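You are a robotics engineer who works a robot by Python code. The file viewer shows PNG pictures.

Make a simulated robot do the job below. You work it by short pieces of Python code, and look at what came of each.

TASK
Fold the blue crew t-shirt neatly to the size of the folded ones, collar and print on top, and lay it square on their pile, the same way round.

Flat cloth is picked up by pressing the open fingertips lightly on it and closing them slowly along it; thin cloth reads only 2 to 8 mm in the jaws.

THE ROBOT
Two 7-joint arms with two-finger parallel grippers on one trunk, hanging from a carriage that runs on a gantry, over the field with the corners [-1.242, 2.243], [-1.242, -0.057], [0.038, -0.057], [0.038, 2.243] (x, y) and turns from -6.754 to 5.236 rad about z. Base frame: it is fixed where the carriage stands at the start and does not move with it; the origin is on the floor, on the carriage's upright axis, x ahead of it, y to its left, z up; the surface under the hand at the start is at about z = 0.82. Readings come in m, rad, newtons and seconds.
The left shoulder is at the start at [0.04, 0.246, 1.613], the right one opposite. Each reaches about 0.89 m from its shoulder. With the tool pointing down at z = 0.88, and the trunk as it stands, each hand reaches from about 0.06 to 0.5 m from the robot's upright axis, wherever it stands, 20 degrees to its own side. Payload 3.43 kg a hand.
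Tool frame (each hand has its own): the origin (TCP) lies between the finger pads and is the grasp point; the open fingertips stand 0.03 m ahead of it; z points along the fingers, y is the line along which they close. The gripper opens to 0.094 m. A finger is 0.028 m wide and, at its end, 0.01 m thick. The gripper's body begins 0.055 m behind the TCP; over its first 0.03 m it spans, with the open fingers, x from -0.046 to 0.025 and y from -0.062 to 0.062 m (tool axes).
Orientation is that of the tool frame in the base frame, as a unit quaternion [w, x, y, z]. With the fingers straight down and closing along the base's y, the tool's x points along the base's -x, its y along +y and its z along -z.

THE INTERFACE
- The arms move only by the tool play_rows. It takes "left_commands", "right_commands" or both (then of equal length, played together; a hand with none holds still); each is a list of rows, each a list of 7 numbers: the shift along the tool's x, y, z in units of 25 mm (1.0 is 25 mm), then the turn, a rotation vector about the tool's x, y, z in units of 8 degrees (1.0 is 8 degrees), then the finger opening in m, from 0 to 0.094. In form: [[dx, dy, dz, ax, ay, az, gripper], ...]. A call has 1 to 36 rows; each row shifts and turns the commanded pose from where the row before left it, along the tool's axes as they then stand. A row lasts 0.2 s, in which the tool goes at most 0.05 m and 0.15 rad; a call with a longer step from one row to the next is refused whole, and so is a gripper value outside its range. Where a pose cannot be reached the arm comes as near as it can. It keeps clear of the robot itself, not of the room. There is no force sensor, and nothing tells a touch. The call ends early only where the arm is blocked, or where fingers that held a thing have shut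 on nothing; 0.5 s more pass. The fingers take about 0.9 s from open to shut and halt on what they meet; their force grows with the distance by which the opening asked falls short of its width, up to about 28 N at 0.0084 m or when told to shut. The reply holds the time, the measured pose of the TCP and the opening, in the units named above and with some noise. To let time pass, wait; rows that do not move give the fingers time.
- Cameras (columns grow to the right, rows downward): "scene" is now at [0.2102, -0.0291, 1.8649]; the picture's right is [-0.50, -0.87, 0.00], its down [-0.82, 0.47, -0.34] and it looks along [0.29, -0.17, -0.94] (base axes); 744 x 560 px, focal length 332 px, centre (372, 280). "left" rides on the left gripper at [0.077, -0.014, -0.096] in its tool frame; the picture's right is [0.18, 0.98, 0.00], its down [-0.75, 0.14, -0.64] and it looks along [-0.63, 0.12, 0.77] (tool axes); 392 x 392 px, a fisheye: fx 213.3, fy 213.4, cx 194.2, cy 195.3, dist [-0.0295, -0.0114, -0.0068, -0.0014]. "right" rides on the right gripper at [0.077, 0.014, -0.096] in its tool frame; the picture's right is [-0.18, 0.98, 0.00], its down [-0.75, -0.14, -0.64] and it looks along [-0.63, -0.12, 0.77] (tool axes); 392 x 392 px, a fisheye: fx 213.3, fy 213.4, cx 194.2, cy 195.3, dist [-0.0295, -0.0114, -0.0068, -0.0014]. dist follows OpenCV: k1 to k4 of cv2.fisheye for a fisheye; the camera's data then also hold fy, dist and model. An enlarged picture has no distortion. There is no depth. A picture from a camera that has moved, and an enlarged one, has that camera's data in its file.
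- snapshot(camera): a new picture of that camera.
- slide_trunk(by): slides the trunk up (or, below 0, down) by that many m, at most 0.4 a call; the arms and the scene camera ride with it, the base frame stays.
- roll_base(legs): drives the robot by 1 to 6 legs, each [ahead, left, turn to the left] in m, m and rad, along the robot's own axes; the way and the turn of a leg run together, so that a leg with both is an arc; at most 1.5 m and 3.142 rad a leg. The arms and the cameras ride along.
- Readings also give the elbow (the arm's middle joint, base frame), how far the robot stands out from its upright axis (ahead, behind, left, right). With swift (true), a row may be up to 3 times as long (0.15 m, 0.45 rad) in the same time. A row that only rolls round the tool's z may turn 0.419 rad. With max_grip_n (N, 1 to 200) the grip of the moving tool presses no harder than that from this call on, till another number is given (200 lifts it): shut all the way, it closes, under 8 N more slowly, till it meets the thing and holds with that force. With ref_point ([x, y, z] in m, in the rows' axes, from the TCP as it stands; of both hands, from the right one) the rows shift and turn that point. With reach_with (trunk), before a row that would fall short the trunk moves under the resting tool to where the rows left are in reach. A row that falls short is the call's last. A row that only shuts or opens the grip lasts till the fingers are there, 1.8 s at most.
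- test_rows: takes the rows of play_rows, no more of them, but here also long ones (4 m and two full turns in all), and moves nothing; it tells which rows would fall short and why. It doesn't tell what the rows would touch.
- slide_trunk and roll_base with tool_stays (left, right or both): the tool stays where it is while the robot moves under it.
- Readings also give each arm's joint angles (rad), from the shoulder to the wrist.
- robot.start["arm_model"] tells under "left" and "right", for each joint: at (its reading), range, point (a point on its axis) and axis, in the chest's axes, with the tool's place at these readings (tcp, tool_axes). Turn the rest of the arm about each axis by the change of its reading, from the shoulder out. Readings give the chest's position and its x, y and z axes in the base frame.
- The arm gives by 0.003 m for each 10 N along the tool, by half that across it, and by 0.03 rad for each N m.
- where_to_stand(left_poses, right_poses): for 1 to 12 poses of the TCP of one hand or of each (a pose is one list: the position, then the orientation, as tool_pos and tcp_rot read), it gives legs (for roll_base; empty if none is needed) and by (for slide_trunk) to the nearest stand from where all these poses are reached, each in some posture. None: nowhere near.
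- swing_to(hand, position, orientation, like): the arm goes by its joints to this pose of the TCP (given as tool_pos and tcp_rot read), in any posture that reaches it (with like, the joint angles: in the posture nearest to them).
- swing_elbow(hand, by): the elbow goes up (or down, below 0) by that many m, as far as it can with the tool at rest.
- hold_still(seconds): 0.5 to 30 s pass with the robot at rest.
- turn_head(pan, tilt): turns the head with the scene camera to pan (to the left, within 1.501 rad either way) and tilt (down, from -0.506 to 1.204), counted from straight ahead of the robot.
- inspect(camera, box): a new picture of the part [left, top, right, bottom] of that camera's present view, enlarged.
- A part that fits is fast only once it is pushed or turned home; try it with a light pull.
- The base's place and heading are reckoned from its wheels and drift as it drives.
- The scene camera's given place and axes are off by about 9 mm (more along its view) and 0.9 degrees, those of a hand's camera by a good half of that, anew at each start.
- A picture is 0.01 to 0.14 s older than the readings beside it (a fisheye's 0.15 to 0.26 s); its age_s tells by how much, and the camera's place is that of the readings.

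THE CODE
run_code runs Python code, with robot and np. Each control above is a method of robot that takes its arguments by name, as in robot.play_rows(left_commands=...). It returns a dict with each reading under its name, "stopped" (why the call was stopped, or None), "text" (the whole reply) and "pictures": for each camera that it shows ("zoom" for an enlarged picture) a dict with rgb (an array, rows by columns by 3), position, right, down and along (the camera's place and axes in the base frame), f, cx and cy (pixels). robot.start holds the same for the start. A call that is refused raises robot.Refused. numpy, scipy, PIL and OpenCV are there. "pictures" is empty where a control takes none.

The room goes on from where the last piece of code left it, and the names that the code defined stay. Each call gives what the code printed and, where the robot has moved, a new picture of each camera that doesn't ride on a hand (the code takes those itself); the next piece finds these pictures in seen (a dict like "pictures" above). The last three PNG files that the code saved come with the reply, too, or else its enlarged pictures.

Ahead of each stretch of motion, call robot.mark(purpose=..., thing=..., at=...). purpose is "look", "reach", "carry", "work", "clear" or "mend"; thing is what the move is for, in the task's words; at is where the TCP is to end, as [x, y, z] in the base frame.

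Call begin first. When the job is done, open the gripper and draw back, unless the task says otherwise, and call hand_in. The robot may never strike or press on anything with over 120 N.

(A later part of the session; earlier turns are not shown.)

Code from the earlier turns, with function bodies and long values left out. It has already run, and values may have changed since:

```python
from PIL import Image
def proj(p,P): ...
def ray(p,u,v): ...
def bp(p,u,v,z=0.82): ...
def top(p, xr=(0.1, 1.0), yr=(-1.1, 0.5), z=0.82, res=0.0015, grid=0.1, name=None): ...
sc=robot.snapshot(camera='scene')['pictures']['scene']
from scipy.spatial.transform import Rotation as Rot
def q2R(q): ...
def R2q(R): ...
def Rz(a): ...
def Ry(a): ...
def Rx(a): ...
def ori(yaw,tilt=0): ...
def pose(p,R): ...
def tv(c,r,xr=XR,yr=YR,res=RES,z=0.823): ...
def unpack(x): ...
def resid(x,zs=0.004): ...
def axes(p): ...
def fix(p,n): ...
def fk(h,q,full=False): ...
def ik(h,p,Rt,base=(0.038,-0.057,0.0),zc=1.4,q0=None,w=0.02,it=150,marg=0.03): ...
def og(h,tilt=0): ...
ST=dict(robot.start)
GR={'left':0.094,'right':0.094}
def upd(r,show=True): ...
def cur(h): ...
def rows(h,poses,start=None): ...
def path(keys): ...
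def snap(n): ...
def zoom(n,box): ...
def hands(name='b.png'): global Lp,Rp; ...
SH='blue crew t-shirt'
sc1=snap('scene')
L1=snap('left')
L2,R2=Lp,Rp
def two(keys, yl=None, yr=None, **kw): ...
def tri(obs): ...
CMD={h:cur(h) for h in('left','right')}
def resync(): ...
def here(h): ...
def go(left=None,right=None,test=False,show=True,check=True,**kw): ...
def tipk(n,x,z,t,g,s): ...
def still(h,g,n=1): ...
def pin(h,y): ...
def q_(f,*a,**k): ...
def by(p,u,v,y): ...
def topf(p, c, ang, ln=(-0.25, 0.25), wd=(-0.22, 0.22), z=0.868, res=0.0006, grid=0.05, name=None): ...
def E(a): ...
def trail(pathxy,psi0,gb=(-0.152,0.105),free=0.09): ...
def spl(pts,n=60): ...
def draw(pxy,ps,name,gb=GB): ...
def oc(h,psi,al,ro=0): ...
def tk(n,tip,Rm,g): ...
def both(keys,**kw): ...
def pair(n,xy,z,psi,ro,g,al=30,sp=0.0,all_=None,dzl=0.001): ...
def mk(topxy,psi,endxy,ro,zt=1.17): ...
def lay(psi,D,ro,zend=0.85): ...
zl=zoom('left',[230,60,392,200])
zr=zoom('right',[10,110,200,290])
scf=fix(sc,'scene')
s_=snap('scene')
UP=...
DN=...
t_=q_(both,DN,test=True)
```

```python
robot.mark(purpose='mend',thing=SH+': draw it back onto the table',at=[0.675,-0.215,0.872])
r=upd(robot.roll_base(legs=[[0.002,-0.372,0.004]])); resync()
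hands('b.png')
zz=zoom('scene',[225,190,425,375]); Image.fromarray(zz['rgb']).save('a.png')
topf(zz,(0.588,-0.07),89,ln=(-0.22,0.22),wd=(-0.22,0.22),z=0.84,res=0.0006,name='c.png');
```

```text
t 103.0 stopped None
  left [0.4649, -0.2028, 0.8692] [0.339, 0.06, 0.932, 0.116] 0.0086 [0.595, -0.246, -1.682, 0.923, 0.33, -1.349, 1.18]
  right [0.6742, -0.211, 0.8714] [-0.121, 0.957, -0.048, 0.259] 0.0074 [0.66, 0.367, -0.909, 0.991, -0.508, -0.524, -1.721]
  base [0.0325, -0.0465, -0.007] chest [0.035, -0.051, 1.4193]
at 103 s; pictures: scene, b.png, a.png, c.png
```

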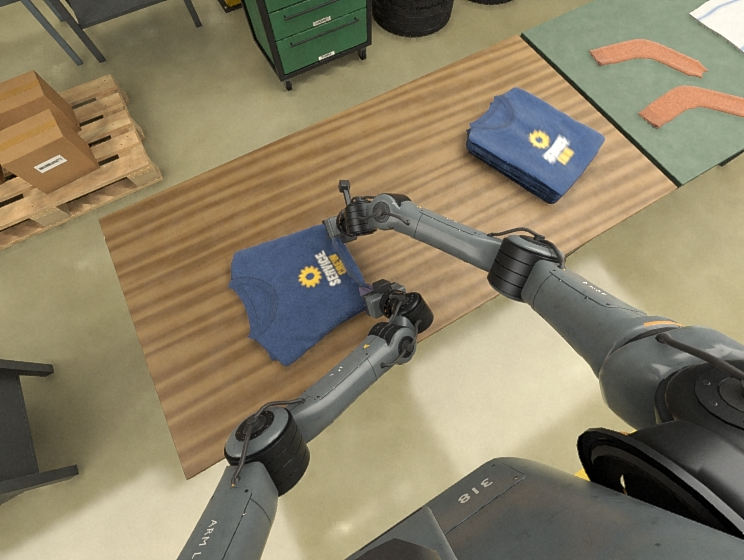

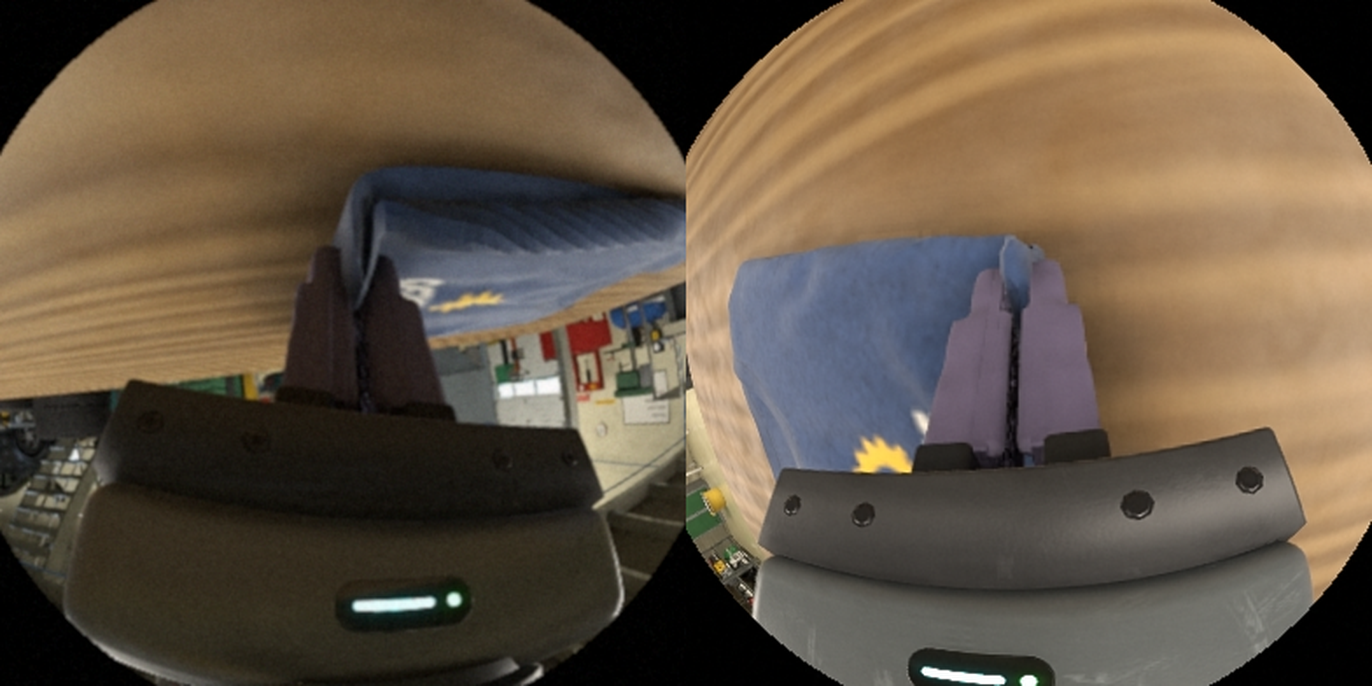

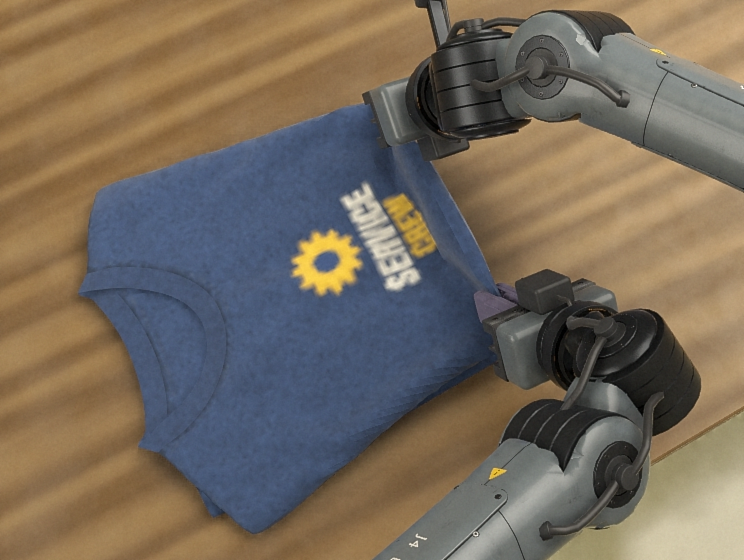

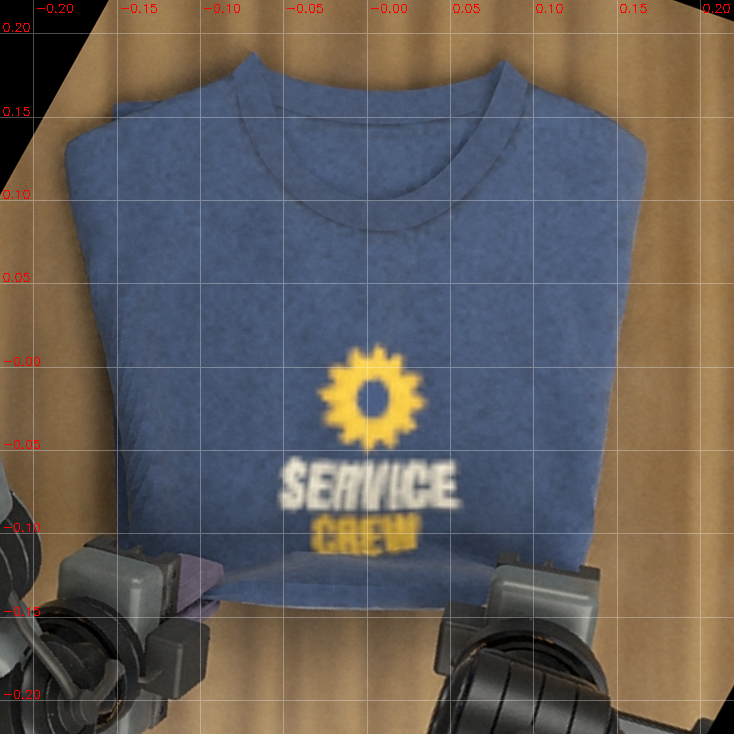

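```python
def tipnow(h): return CMD[h][0]+0.03*CMD[h][1][:,2]
print(tipnow('left'),tipnow('right'))
def orr(tilt,roll=0,lean=0): return Rx(lean)@og('right',tilt)@Rz(roll)
tl,tr=tipnow('left'),tipnow('right')
GR['left']=GR['right']=0.04
def rel_paths(lean=0,yb=0.047):
    pl=still('left',0.04)+path([here('left'),tk(4,tl+[-0.012,-0.015,0.055],CMD['left'][1],0.05),tk(12,[0.41,0.08,0.95],Rot.from_matrix(CMD['left'][1]).as_matrix()@Rz(50),0.06),tk(19,[0.42,0.24,0.93],og('left',15),0.06)])
    pr=still('right',0.04)+path([here('right'),tk(4,tr+[-0.012,-0.015,0.055],CMD['right'][1],0.045),tk(19,[0.375,yb-0.03,0.895],Rz(lean)@og('right',52),0.045)])
    return pl,pr
print((Rot.from_matrix(CMD['left'][1].T@og('left',15))).as_rotvec(degrees=True))
for lean in (0,10,20):
    pl,pr=rel_paths(lean); print(lean,q_(go,pl,pr,test=True))
```

```text
[ 0.4843 -0.1975  0.8469] [ 0.6894 -0.2048  0.8463]
[28.6055  9.5409 79.4814]
0 every row is in reach
10 every row is in reach
20 every row is in reach
at 103 s; pictures: scene
```

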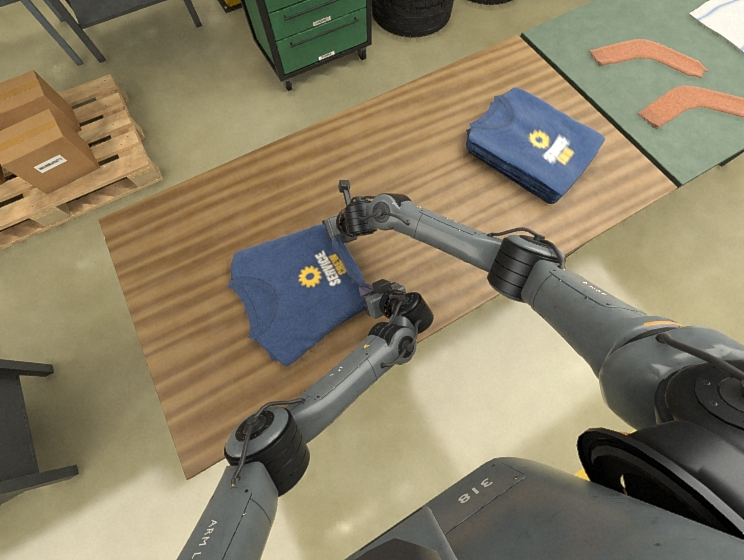

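```python
robot.mark(purpose='mend',thing=SH+': let go and reach for the near shoulder corner',at=[0.352,0.035,0.905])
pl=still('left',0.04)+path([here('left'),tk(4,tl+[-0.012,-0.015,0.055],CMD['left'][1],0.05),tk(17,[0.425,0.19,0.915],og('left',12),0.06)])
pr=still('right',0.04)+path([here('right'),tk(4,tr+[-0.012,-0.015,0.055],CMD['right'][1],0.045),tk(17,[0.375,0.03,0.89],og('right',52),0.045)])
go(pl,pr)
hands('b.png')
zz=zoom('scene',[225,190,425,375]); Image.fromarray(zz['rgb']).save('a.png')
zl=zoom('left',[130,70,300,240]); zr=zoom('right',[110,90,280,260])
Image.fromarray(np.hstack([zl['rgb'],zr['rgb']])).resize((1568,784),Image.LANCZOS).save('c.png')
print(ST['left_elbow'],ST['right_elbow'])
```

```text
left_commands 18 max step 0.057 m 0.116 rad
right_commands 18 max step 0.053 m 0.110 rad
Traceback (most recent call last):
  File "code45", line 5, in <module>
    go(pl,pr)
    ~~^^^^^^^
  File "code15", line 18, in go
    r=robot.play_rows(**a,**kw); upd(r,show)
Refused: row 17 steps farther than a row can; nothing moved
at 103 s; pictures: scene
```

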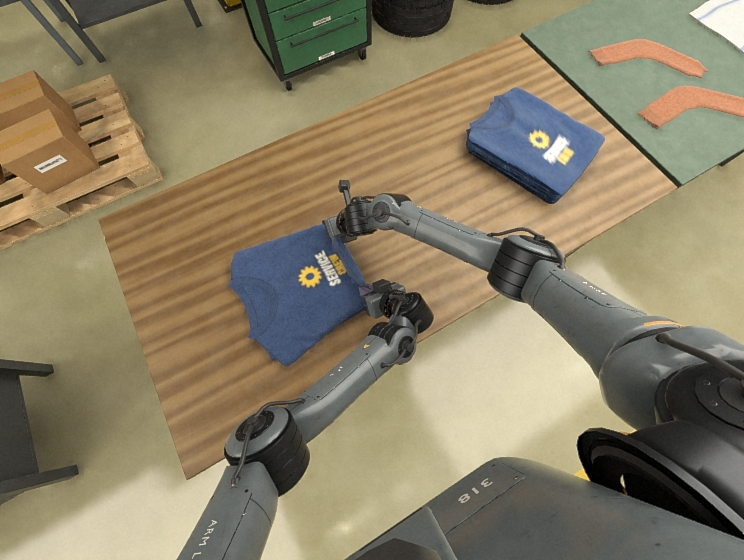

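```python
GR['left']=GR['right']=0.04
pl=still('left',0.04)+path([here('left'),tk(4,tl+[-0.012,-0.015,0.055],CMD['left'][1],0.05),tk(21,[0.425,0.19,0.915],og('left',12),0.06)])
pr=still('right',0.04)+path([here('right'),tk(4,tr+[-0.012,-0.015,0.055],CMD['right'][1],0.045),tk(21,[0.375,0.03,0.89],og('right',52),0.045)])
go(pl,pr)
hands('b.png')
zz=zoom('scene',[225,190,425,375]); Image.fromarray(zz['rgb']).save('a.png')
zl=zoom('left',[130,70,300,240]); zr=zoom('right',[110,90,280,260])
Image.fromarray(np.hstack([zl['rgb'],zr['rgb']])).resize((1568,784),Image.LANCZOS).save('c.png')
print(ST['left_elbow'],ST['right_elbow'])
```

```text
left_commands 22 max step 0.045 m 0.088 rad
right_commands 22 max step 0.042 m 0.084 rad
t 108.9 stopped None
  left [0.4176, 0.1899, 0.9441] [0.073, 0.703, 0.703, 0.074] 0.0589 [-0.171, -0.145, 0.269, 1.997, -0.96, -1.611, -0.913]
  right [0.3517, 0.031, 0.9083] [-0.307, 0.636, -0.634, 0.314] 0.0452 [-0.112, -0.089, -1.271, 1.454, 1.264, -0.515, -1.553]
  base [0.0325, -0.0468, -0.007] chest [0.035, -0.0512, 1.4192]
   left off [-0.0012 -0.0001 -0.0002] deg 0.10
   right off [ 0.0003  0.001  -0.0002] deg 0.60
[0.048, 0.154, 1.083] [0.046, -0.237, 1.0861]
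at 109 s; pictures: scene, b.png, a.png, c.png
```

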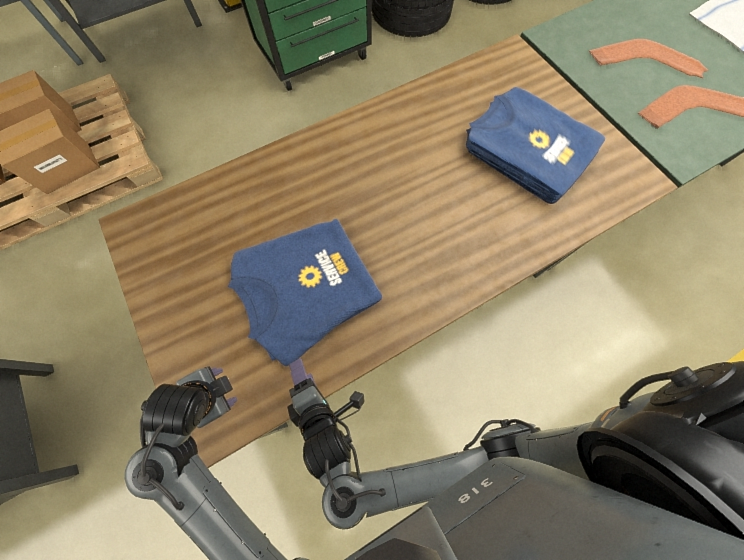

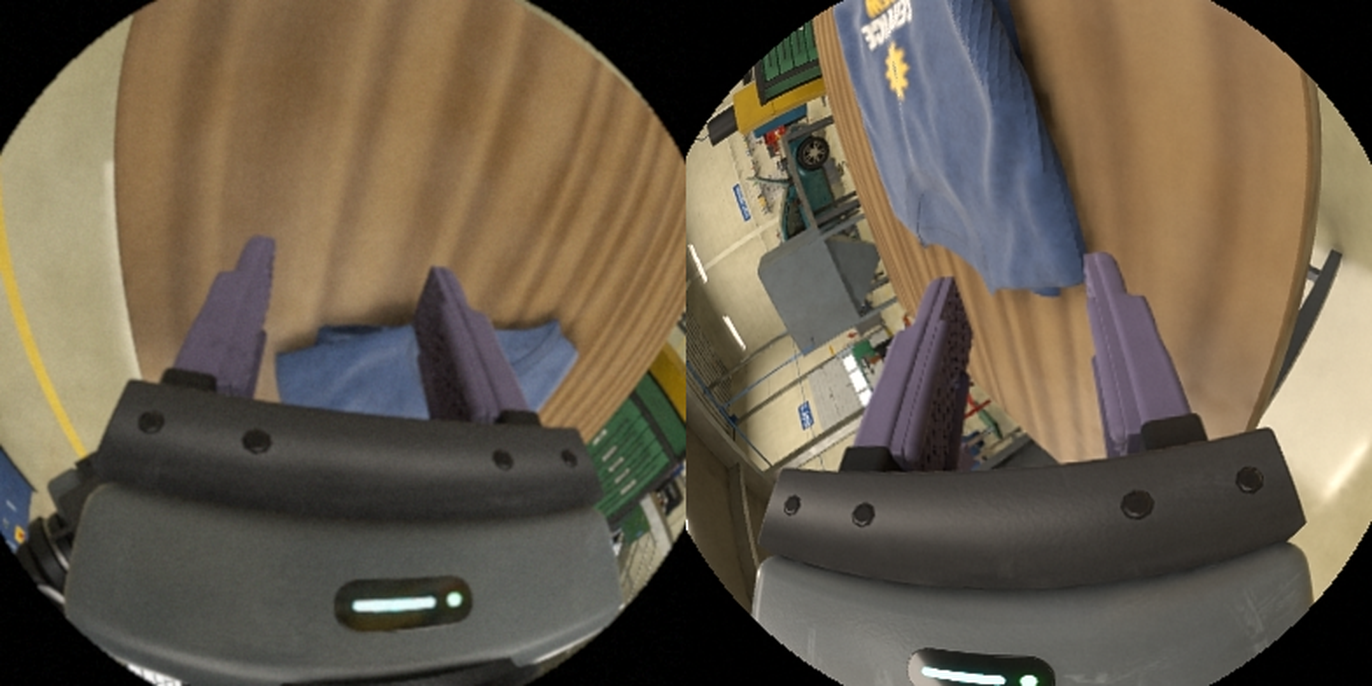

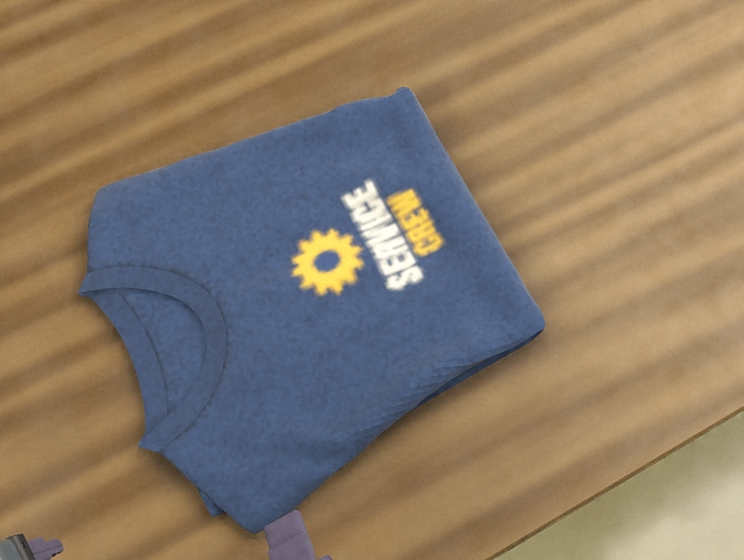

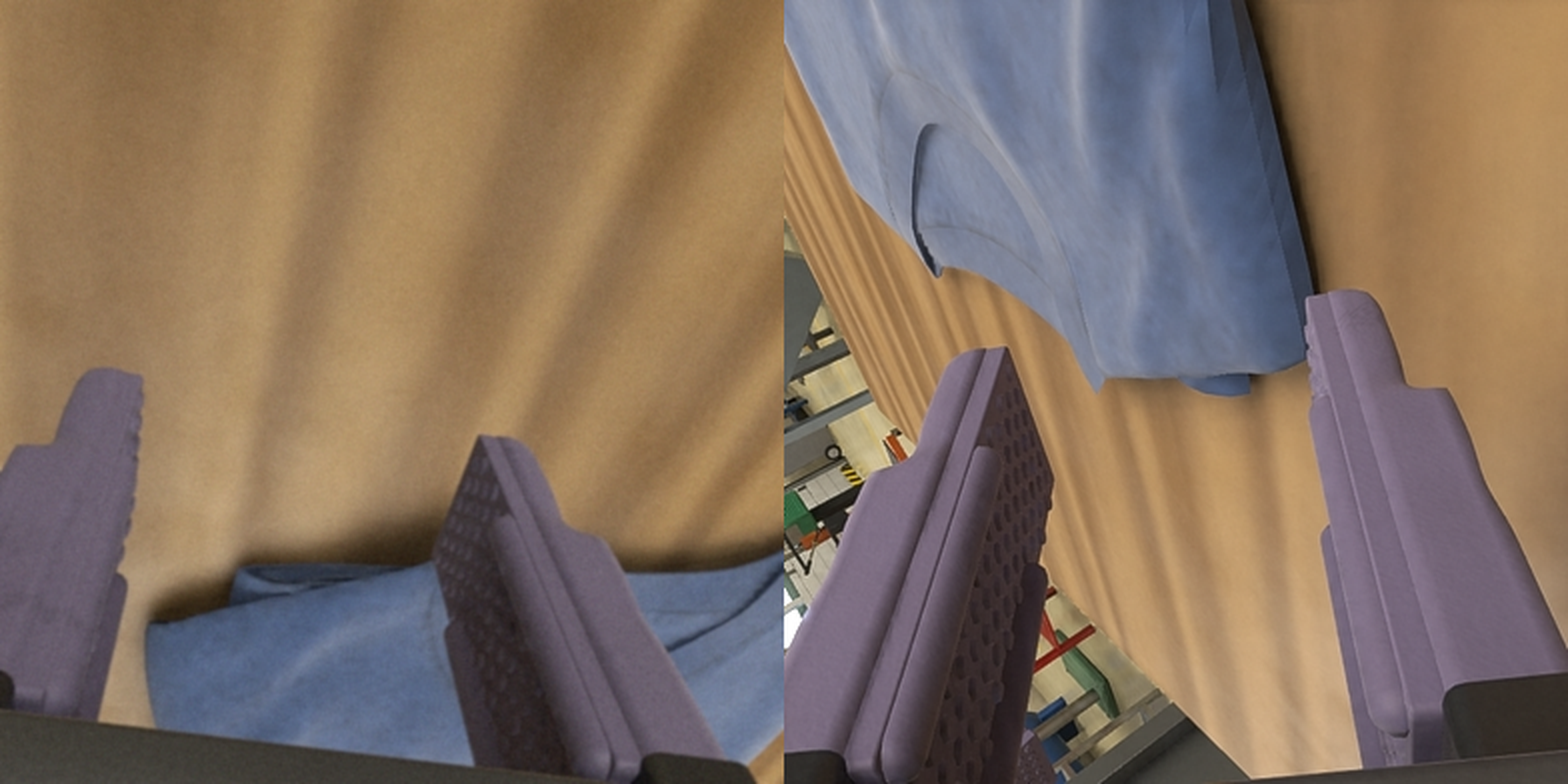

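```python
print('flap',tri([(zz,250,533),(zl,150/2,625/2),(zr,(1305-784)/2,362/2)]))
print('hem',tri([(zz,213,516),(zl,240/2,570/2),(zr,(1250-784)/2,394/2)]))
print('collar tip',tri([(zz,139,447),(zr,(1101-784)/2,392/2)]))
z5=zoom('left',[125,195,205,255]); Image.fromarray(z5['rgb']).resize((980,980),Image.LANCZOS).save('a.png')
topf(zz,(0.588,-0.07),89,ln=(-0.22,0.22),wd=(-0.22,0.22),z=0.835,res=0.0006,name='c.png');
```

```text
flap (array([0.4136, 0.0714, 0.8268]), [0.001, 0.0012, 0.0019])
hem (array([0.4434, 0.0943, 0.823 ]), [0.0014, 0.0019, 0.0023])
collar tip (array([0.5237, 0.1221, 0.8321]), [0.001, 0.001])
at 109 s; pictures: a.png, c.png
```

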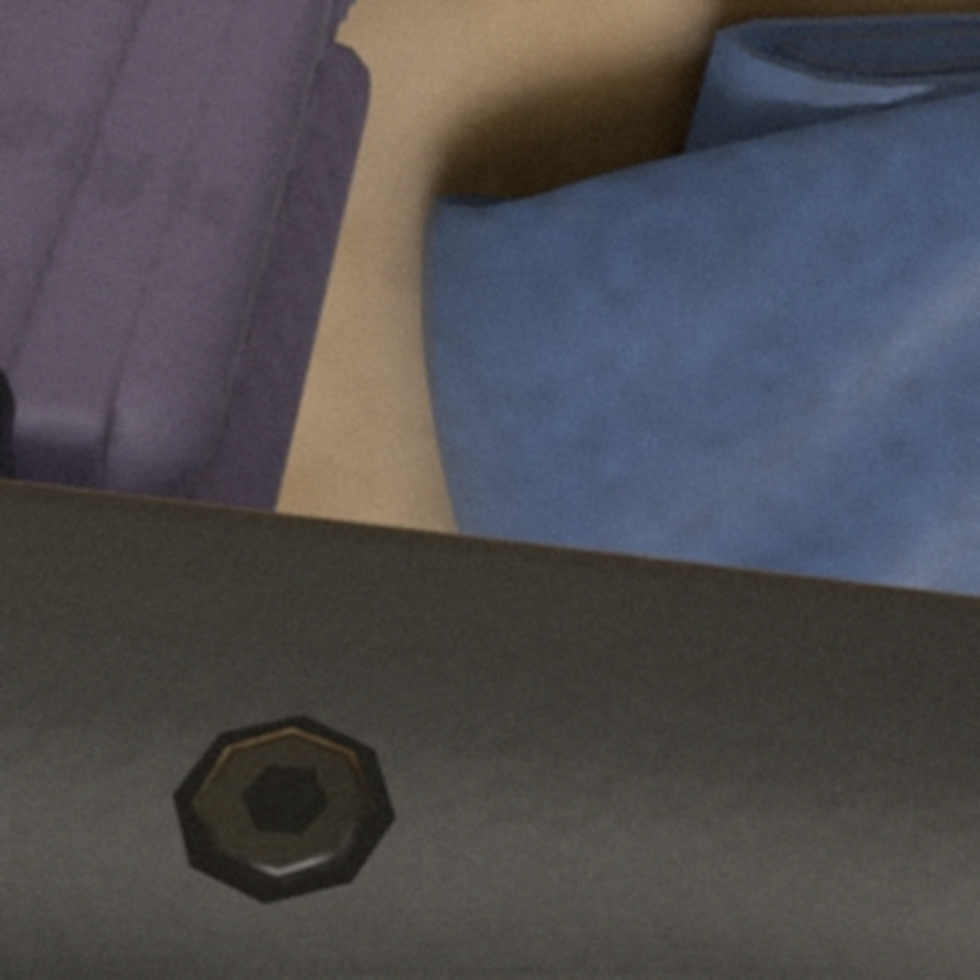

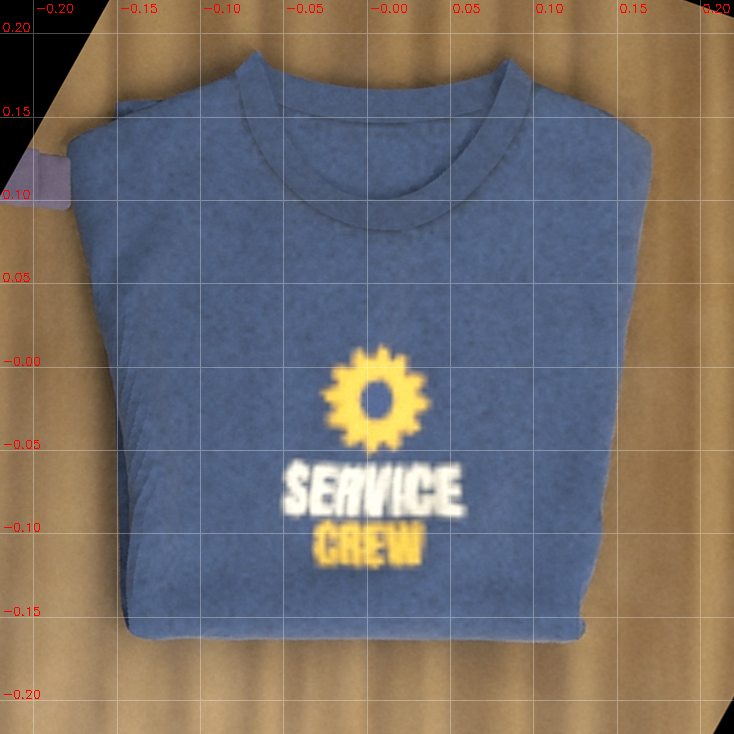

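```python
YS=0.055
pl=path([here('left'),tk(8,[0.43,0.255,0.92],og('left',10),0.06),tk(13,[0.43,0.26,0.92],og('left',10),0.06)])
pr=path([here('right'),tk(8,[0.416,YS,0.858],og('right',7),0.044),tk(13,[0.4165,YS,0.8235],og('right',6),0.044)])
go(pl,pr)
zl=zoom('left',[120,170,260,290]); zr=zoom('right',[110,90,280,260])
Image.fromarray(np.hstack([zl['rgb'],zr['rgb']])).resize((1568,784),Image.LANCZOS).save('c.png'); hands('b.png')
```

```text
left_commands 13 max step 0.012 m 0.004 rad
right_commands 13 max step 0.013 m 0.098 rad
t 114.9 stopped None
  left [0.4238, 0.2595, 0.9504] [0.062, 0.705, 0.704, 0.065] 0.0589 [-0.176, -0.122, 0.293, 2.014, -0.197, -1.637, -1.689]
  right [0.414, 0.0558, 0.8537] [0.036, -0.705, 0.707, -0.038] 0.0452 [0.244, -0.147, -0.895, 1.229, -0.119, -1.431, -0.55]
  base [0.0325, -0.0469, -0.007] chest [0.0351, -0.0513, 1.4194]
   left off [-0.001  -0.0005  0.0009] deg 0.40
   right off [0.0006 0.0008 0.0004] deg 0.23
at 115 s; pictures: scene, c.png, b.png
```

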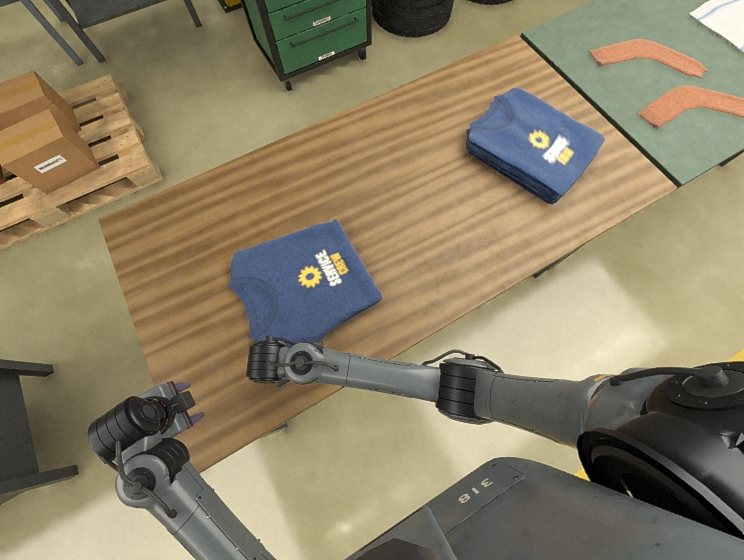

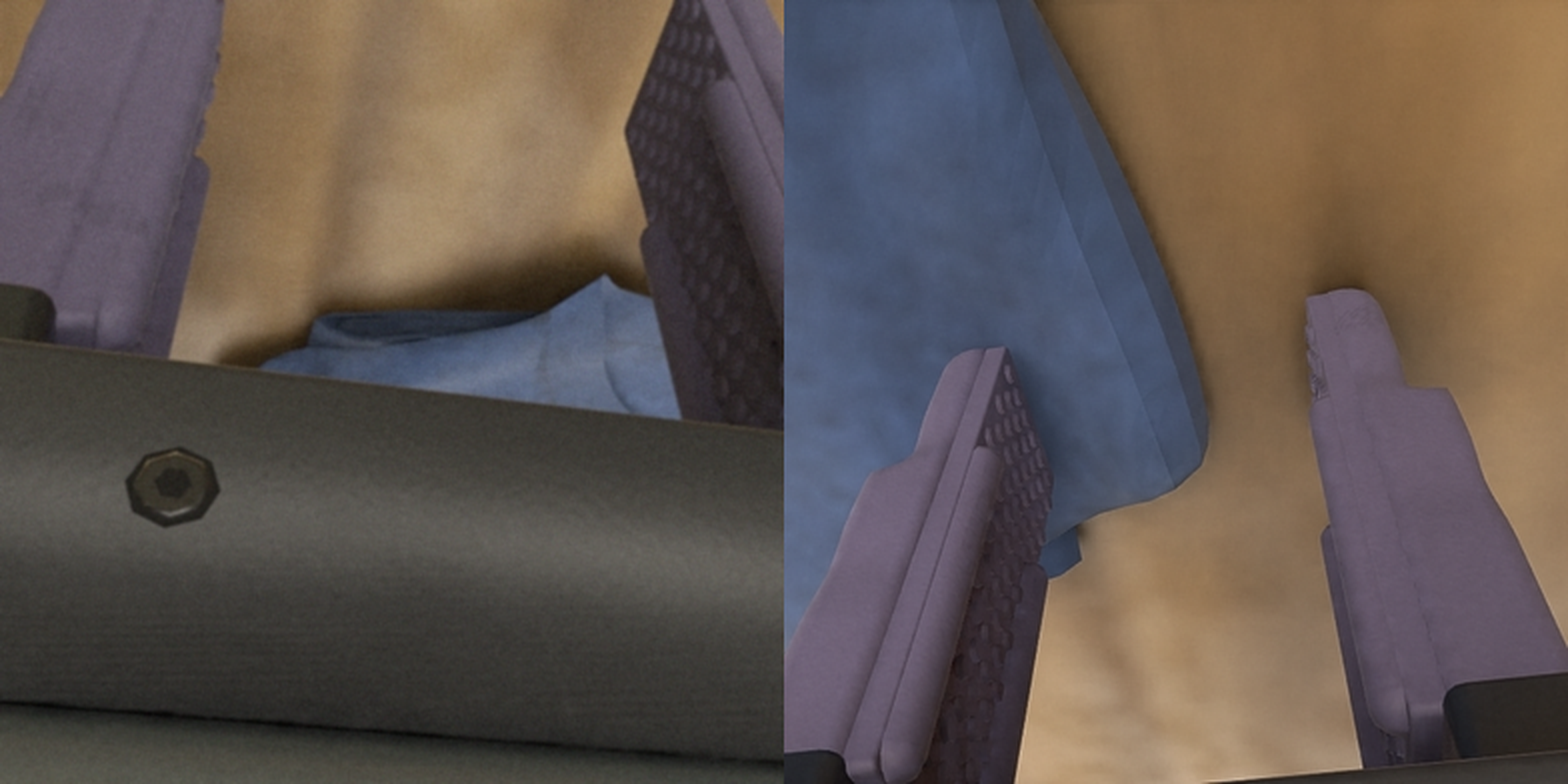

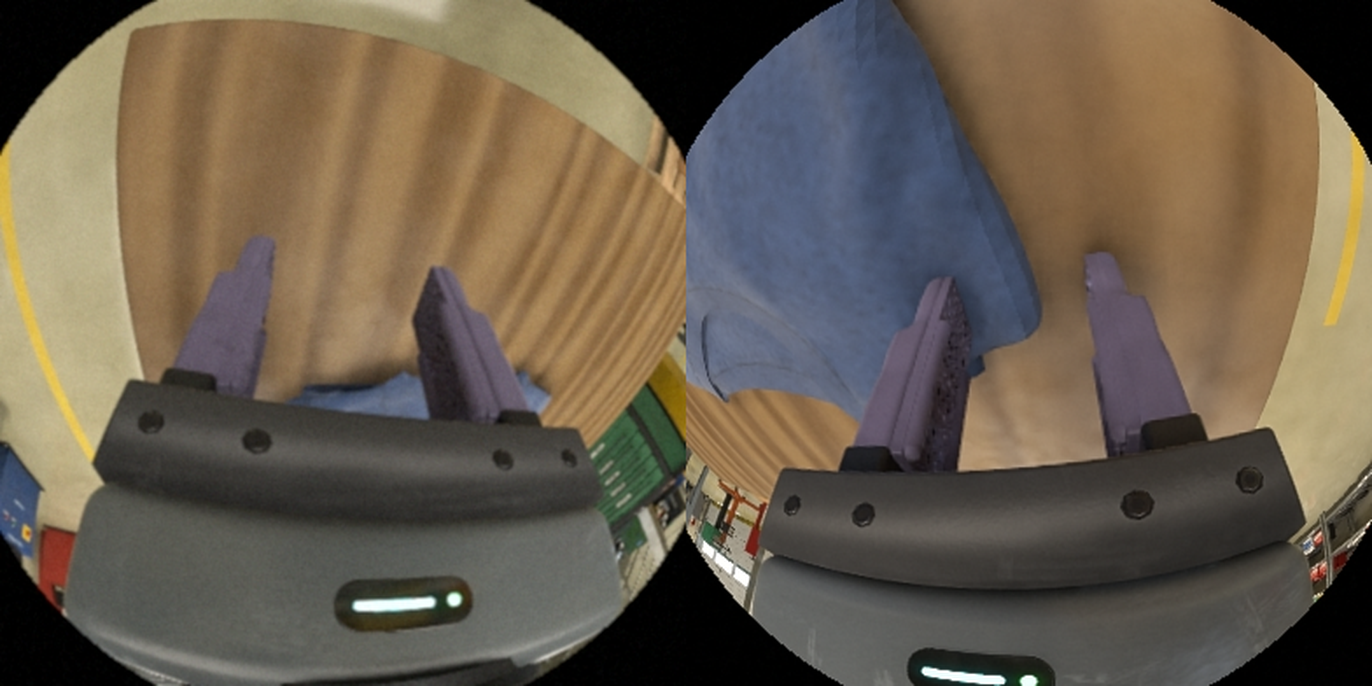

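```python
gs=np.linspace(0.044,0.010,8)[1:]
pr=[tk(0,[0.4375-g/2,YS,np.interp(g,[0.01,0.044],[0.8215,0.8222])],og('right',np.interp(g,[0.01,0.044],[3,5])),g)[1:] for g in gs]
pr+=[tk(0,[0.4345,YS,0.8215],og('right',3),0.0)[1:]]*2
go(right=pr)
zl=zoom('left',[120,170,260,290]); zr=zoom('right',[130,100,260,230])
Image.fromarray(np.hstack([zl['rgb'],zr['rgb']])).resize((1568,784),Image.LANCZOS).save('c.png')
```

```text
right_commands 9 max step 0.003 m 0.022 rad
t 117.9 stopped None
  left [0.4236, 0.2599, 0.9503] [0.062, 0.704, 0.704, 0.065] 0.0589 [-0.176, -0.122, 0.293, 2.014, -0.197, -1.639, -1.689]
  right [0.4338, 0.0558, 0.8546] [0.019, -0.706, 0.707, -0.018] 0.0039 [0.403, -0.178, -0.82, 1.047, -0.737, -1.36, -0.019]
  base [0.0325, -0.0468, -0.007] chest [0.0351, -0.0511, 1.4188]
   right off [0.0009 0.0008 0.0031] deg 0.11
at 119 s; pictures: scene, c.png
```

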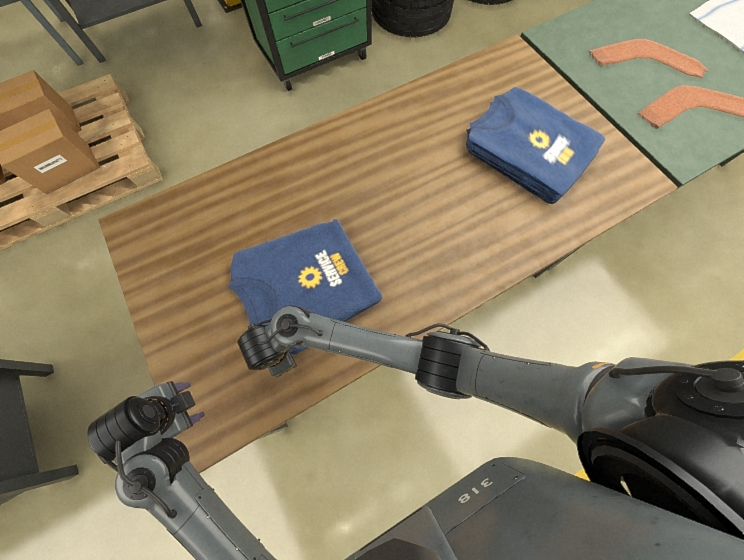

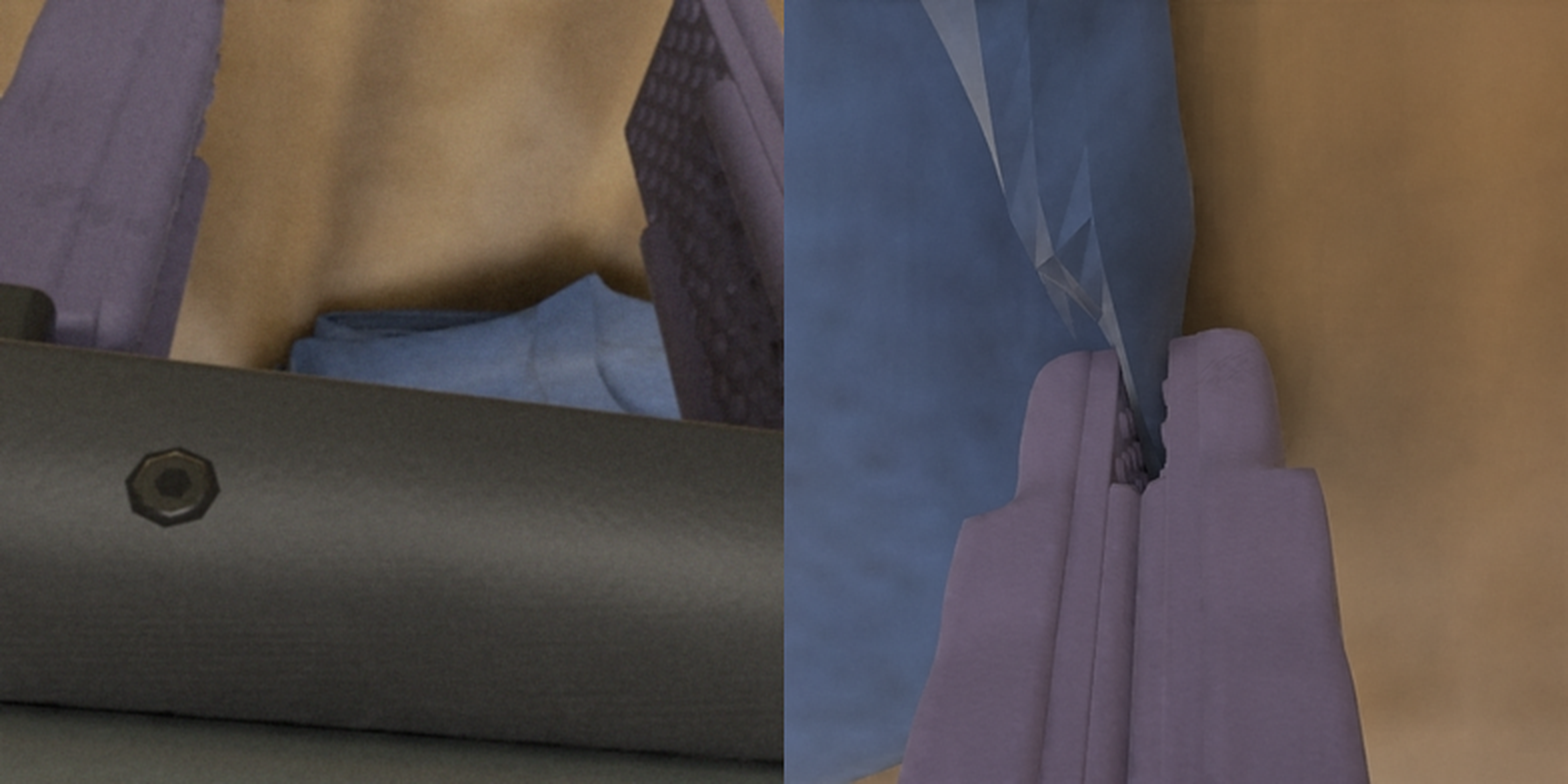

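```python
robot.mark(purpose='mend',thing=SH+': open it by its two near corners',at=[0.445,0.075,0.853])
pr=path([here('right'),tk(3,[0.434,0.045,0.86],orr(6,3),0),tk(10,[0.43,-0.04,0.97],orr(28,35),0),tk(17,[0.43,-0.15,1.04],orr(45,70),0)])
pl=path([here('left'),tk(7,[0.435,0.235,0.915],og('left',9),0.056),tk(17,[0.447,0.085,0.868],og('left',4),0.048)])
go(pl,pr)
hands('b.png'); zz=zoom('scene',[205,190,455,410]); Image.fromarray(zz['rgb']).save('a.png')
top(Lp,xr=(0.36,0.62),yr=(-0.06,0.18),z=0.828,res=0.0004,grid=0.02,name='c.png');
```

```text
left_commands 17 max step 0.022 m 0.009 rad
right_commands 17 max step 0.022 m 0.097 rad
t 123.2 stopped None
  left [0.4446, 0.0853, 0.8982] [0.022, 0.706, 0.708, 0.027] 0.0499 [-0.051, 0.038, -0.297, 1.744, -0.098, -1.618, -1.169]
  right [0.4089, -0.1493, 1.0608] [0.377, -0.162, 0.909, -0.068] 0.0035 [0.703, 0.747, -1.449, 2.323, -0.4, -1.574, 1.525]
  base [0.0325, -0.0468, -0.007] chest [0.0348, -0.0509, 1.4188]
   left off [-0.0003  0.0003  0.0003] deg 0.44
   right off [ 0.0001  0.0007 -0.0004] deg 0.27
at 124 s; pictures: scene, b.png, a.png, c.png
```

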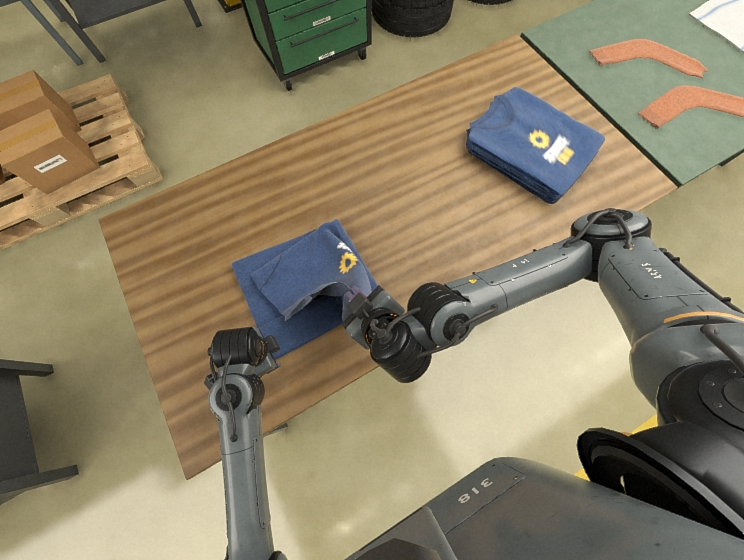

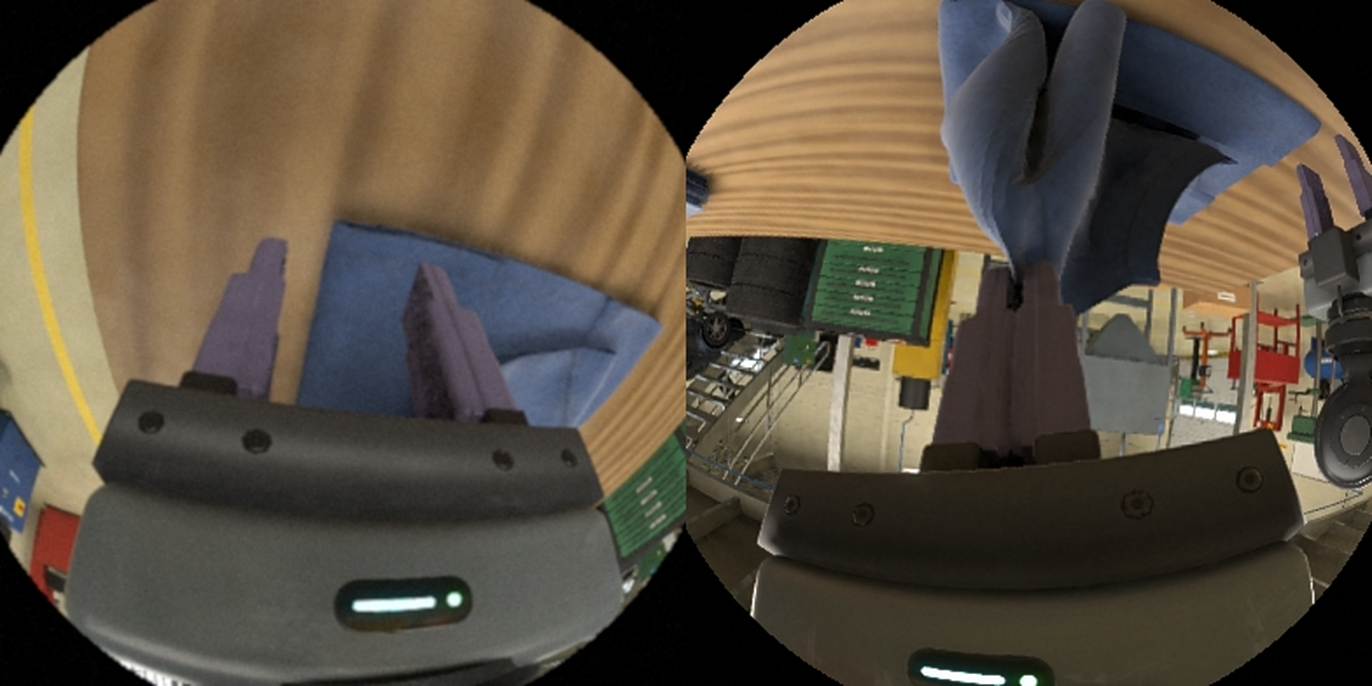

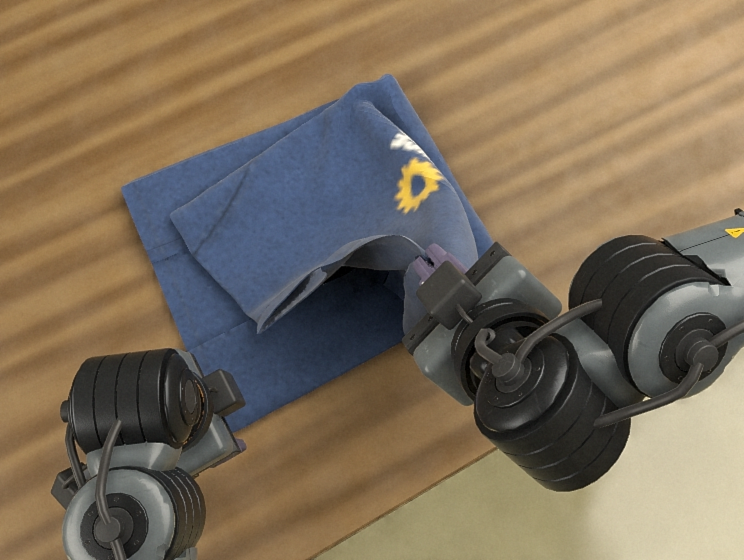

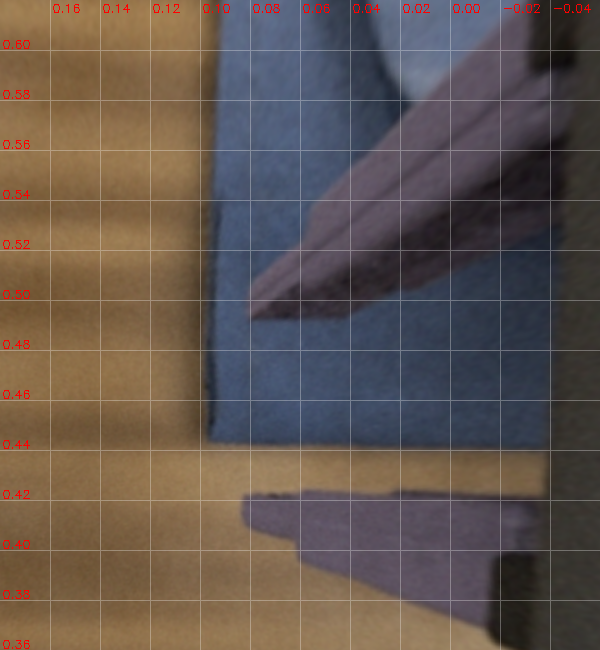

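```python
YH=0.076
pl=path([here('left'),tk(3,[0.448,YH,0.835],og('left',3),0.048),tk(5,[0.448,YH,0.8212],og('left',3),0.048)])
gs=np.linspace(0.048,0.010,9)[1:]
pl+=[tk(0,[0.471-g/2,YH,0.821],og('left',2),g)[1:] for g in gs]+[tk(0,[0.468,YH,0.821],og('left',2),0.0)[1:]]*2
go(left=pl)
zl=zoom('left',[130,80,280,230]); Image.fromarray(zl['rgb']).resize((784,784),Image.LANCZOS).save('c.png')
```

```text
left_commands 15 max step 0.013 m 0.017 rad
t 127.5 stopped None
  left [0.4672, 0.0753, 0.8547] [0.013, 0.706, 0.708, 0.013] 0.0039 [0.037, 0.005, -0.291, 1.524, -0.11, -1.522, -1.164]
  right [0.4091, -0.1495, 1.0613] [0.377, -0.162, 0.909, -0.069] 0.0035 [0.702, 0.747, -1.447, 2.325, -0.4, -1.574, 1.524]
  base [0.0325, -0.0469, -0.007] chest [0.0351, -0.0512, 1.4188]
   left off [ 0.0002 -0.0007  0.0037] deg 0.19
at 128 s; pictures: scene, c.png
```

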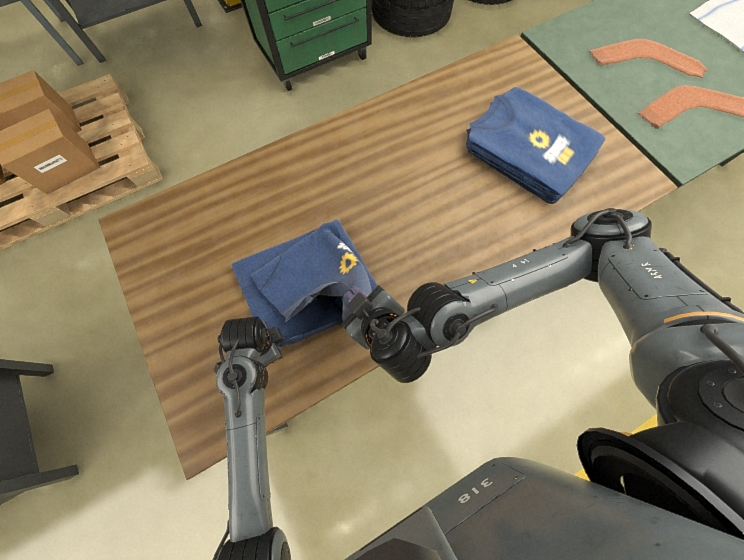

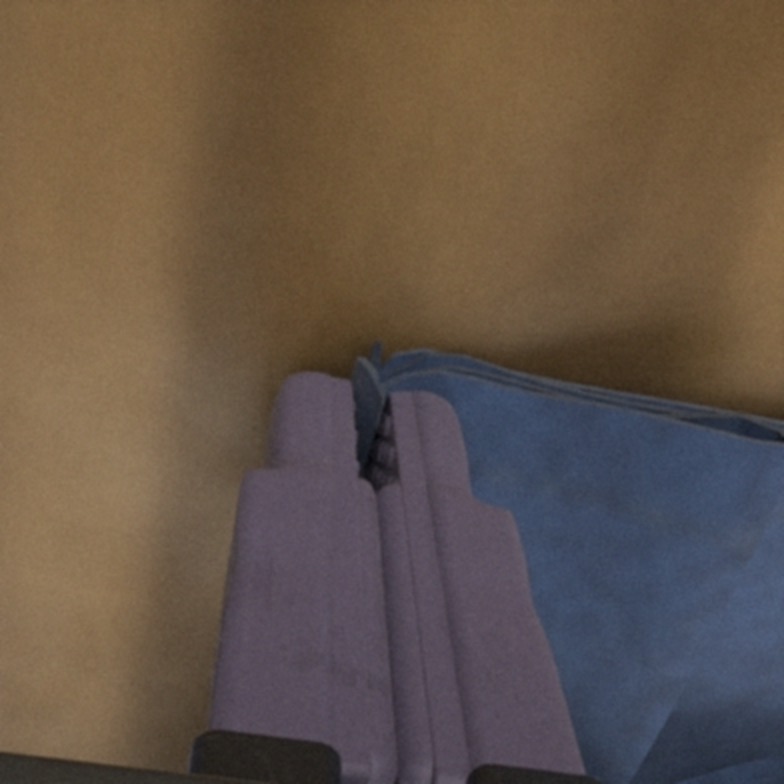

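```python
robot.mark(purpose='mend',thing=SH+': lift it open and lay it face down',at=[0.43,-0.31,0.87])
YL2,YR2=0.285,-0.312
pl=path([here('left'),tk(3,[0.47,0.085,0.865],og('left',6),0),tk(12,[0.52,0.2,1.05],og('left',32),0),tk(22,[0.68,YL2-0.01,1.27],og('left',55),0),tk(31,[0.90,YL2,1.355],og('left',70),0)])
pr=path([here('right'),tk(3,[0.435,-0.17,1.055],orr(45,85),0),tk(12,[0.52,-0.26,1.13],orr(47,140),0),tk(22,[0.68,YR2+0.01,1.30],orr(55,180),0),tk(31,[0.90,YR2,1.385],orr(70,180),0)])
go(pl,pr)
hands('b.png'); print(ST['left_elbow'],ST['right_elbow'])
```

```text
left_commands 31 max step 0.030 m 0.050 rad
right_commands 31 max step 0.028 m 0.107 rad
t 134.6 stopped None
  left [0.8708, 0.2844, 1.3668] [0.406, 0.578, 0.579, 0.407] 0.0035 [1.018, -0.002, 0.29, 1.141, -0.087, -0.939, -1.784]
  right [0.8721, -0.3112, 1.3954] [0.406, 0.579, 0.58, 0.405] 0.0035 [1.07, -0.161, 0.232, 1.147, 0.204, -0.953, 1.145]
  base [0.0325, -0.0469, -0.007] chest [0.0351, -0.0512, 1.4189]
   left off [-0.001  -0.0006  0.0015] deg 0.22
   right off [0.0003 0.0008 0.0001] deg 0.12
[0.38, 0.202, 1.266] [0.383, -0.251, 1.285]
at 135 s; pictures: scene, b.png
```

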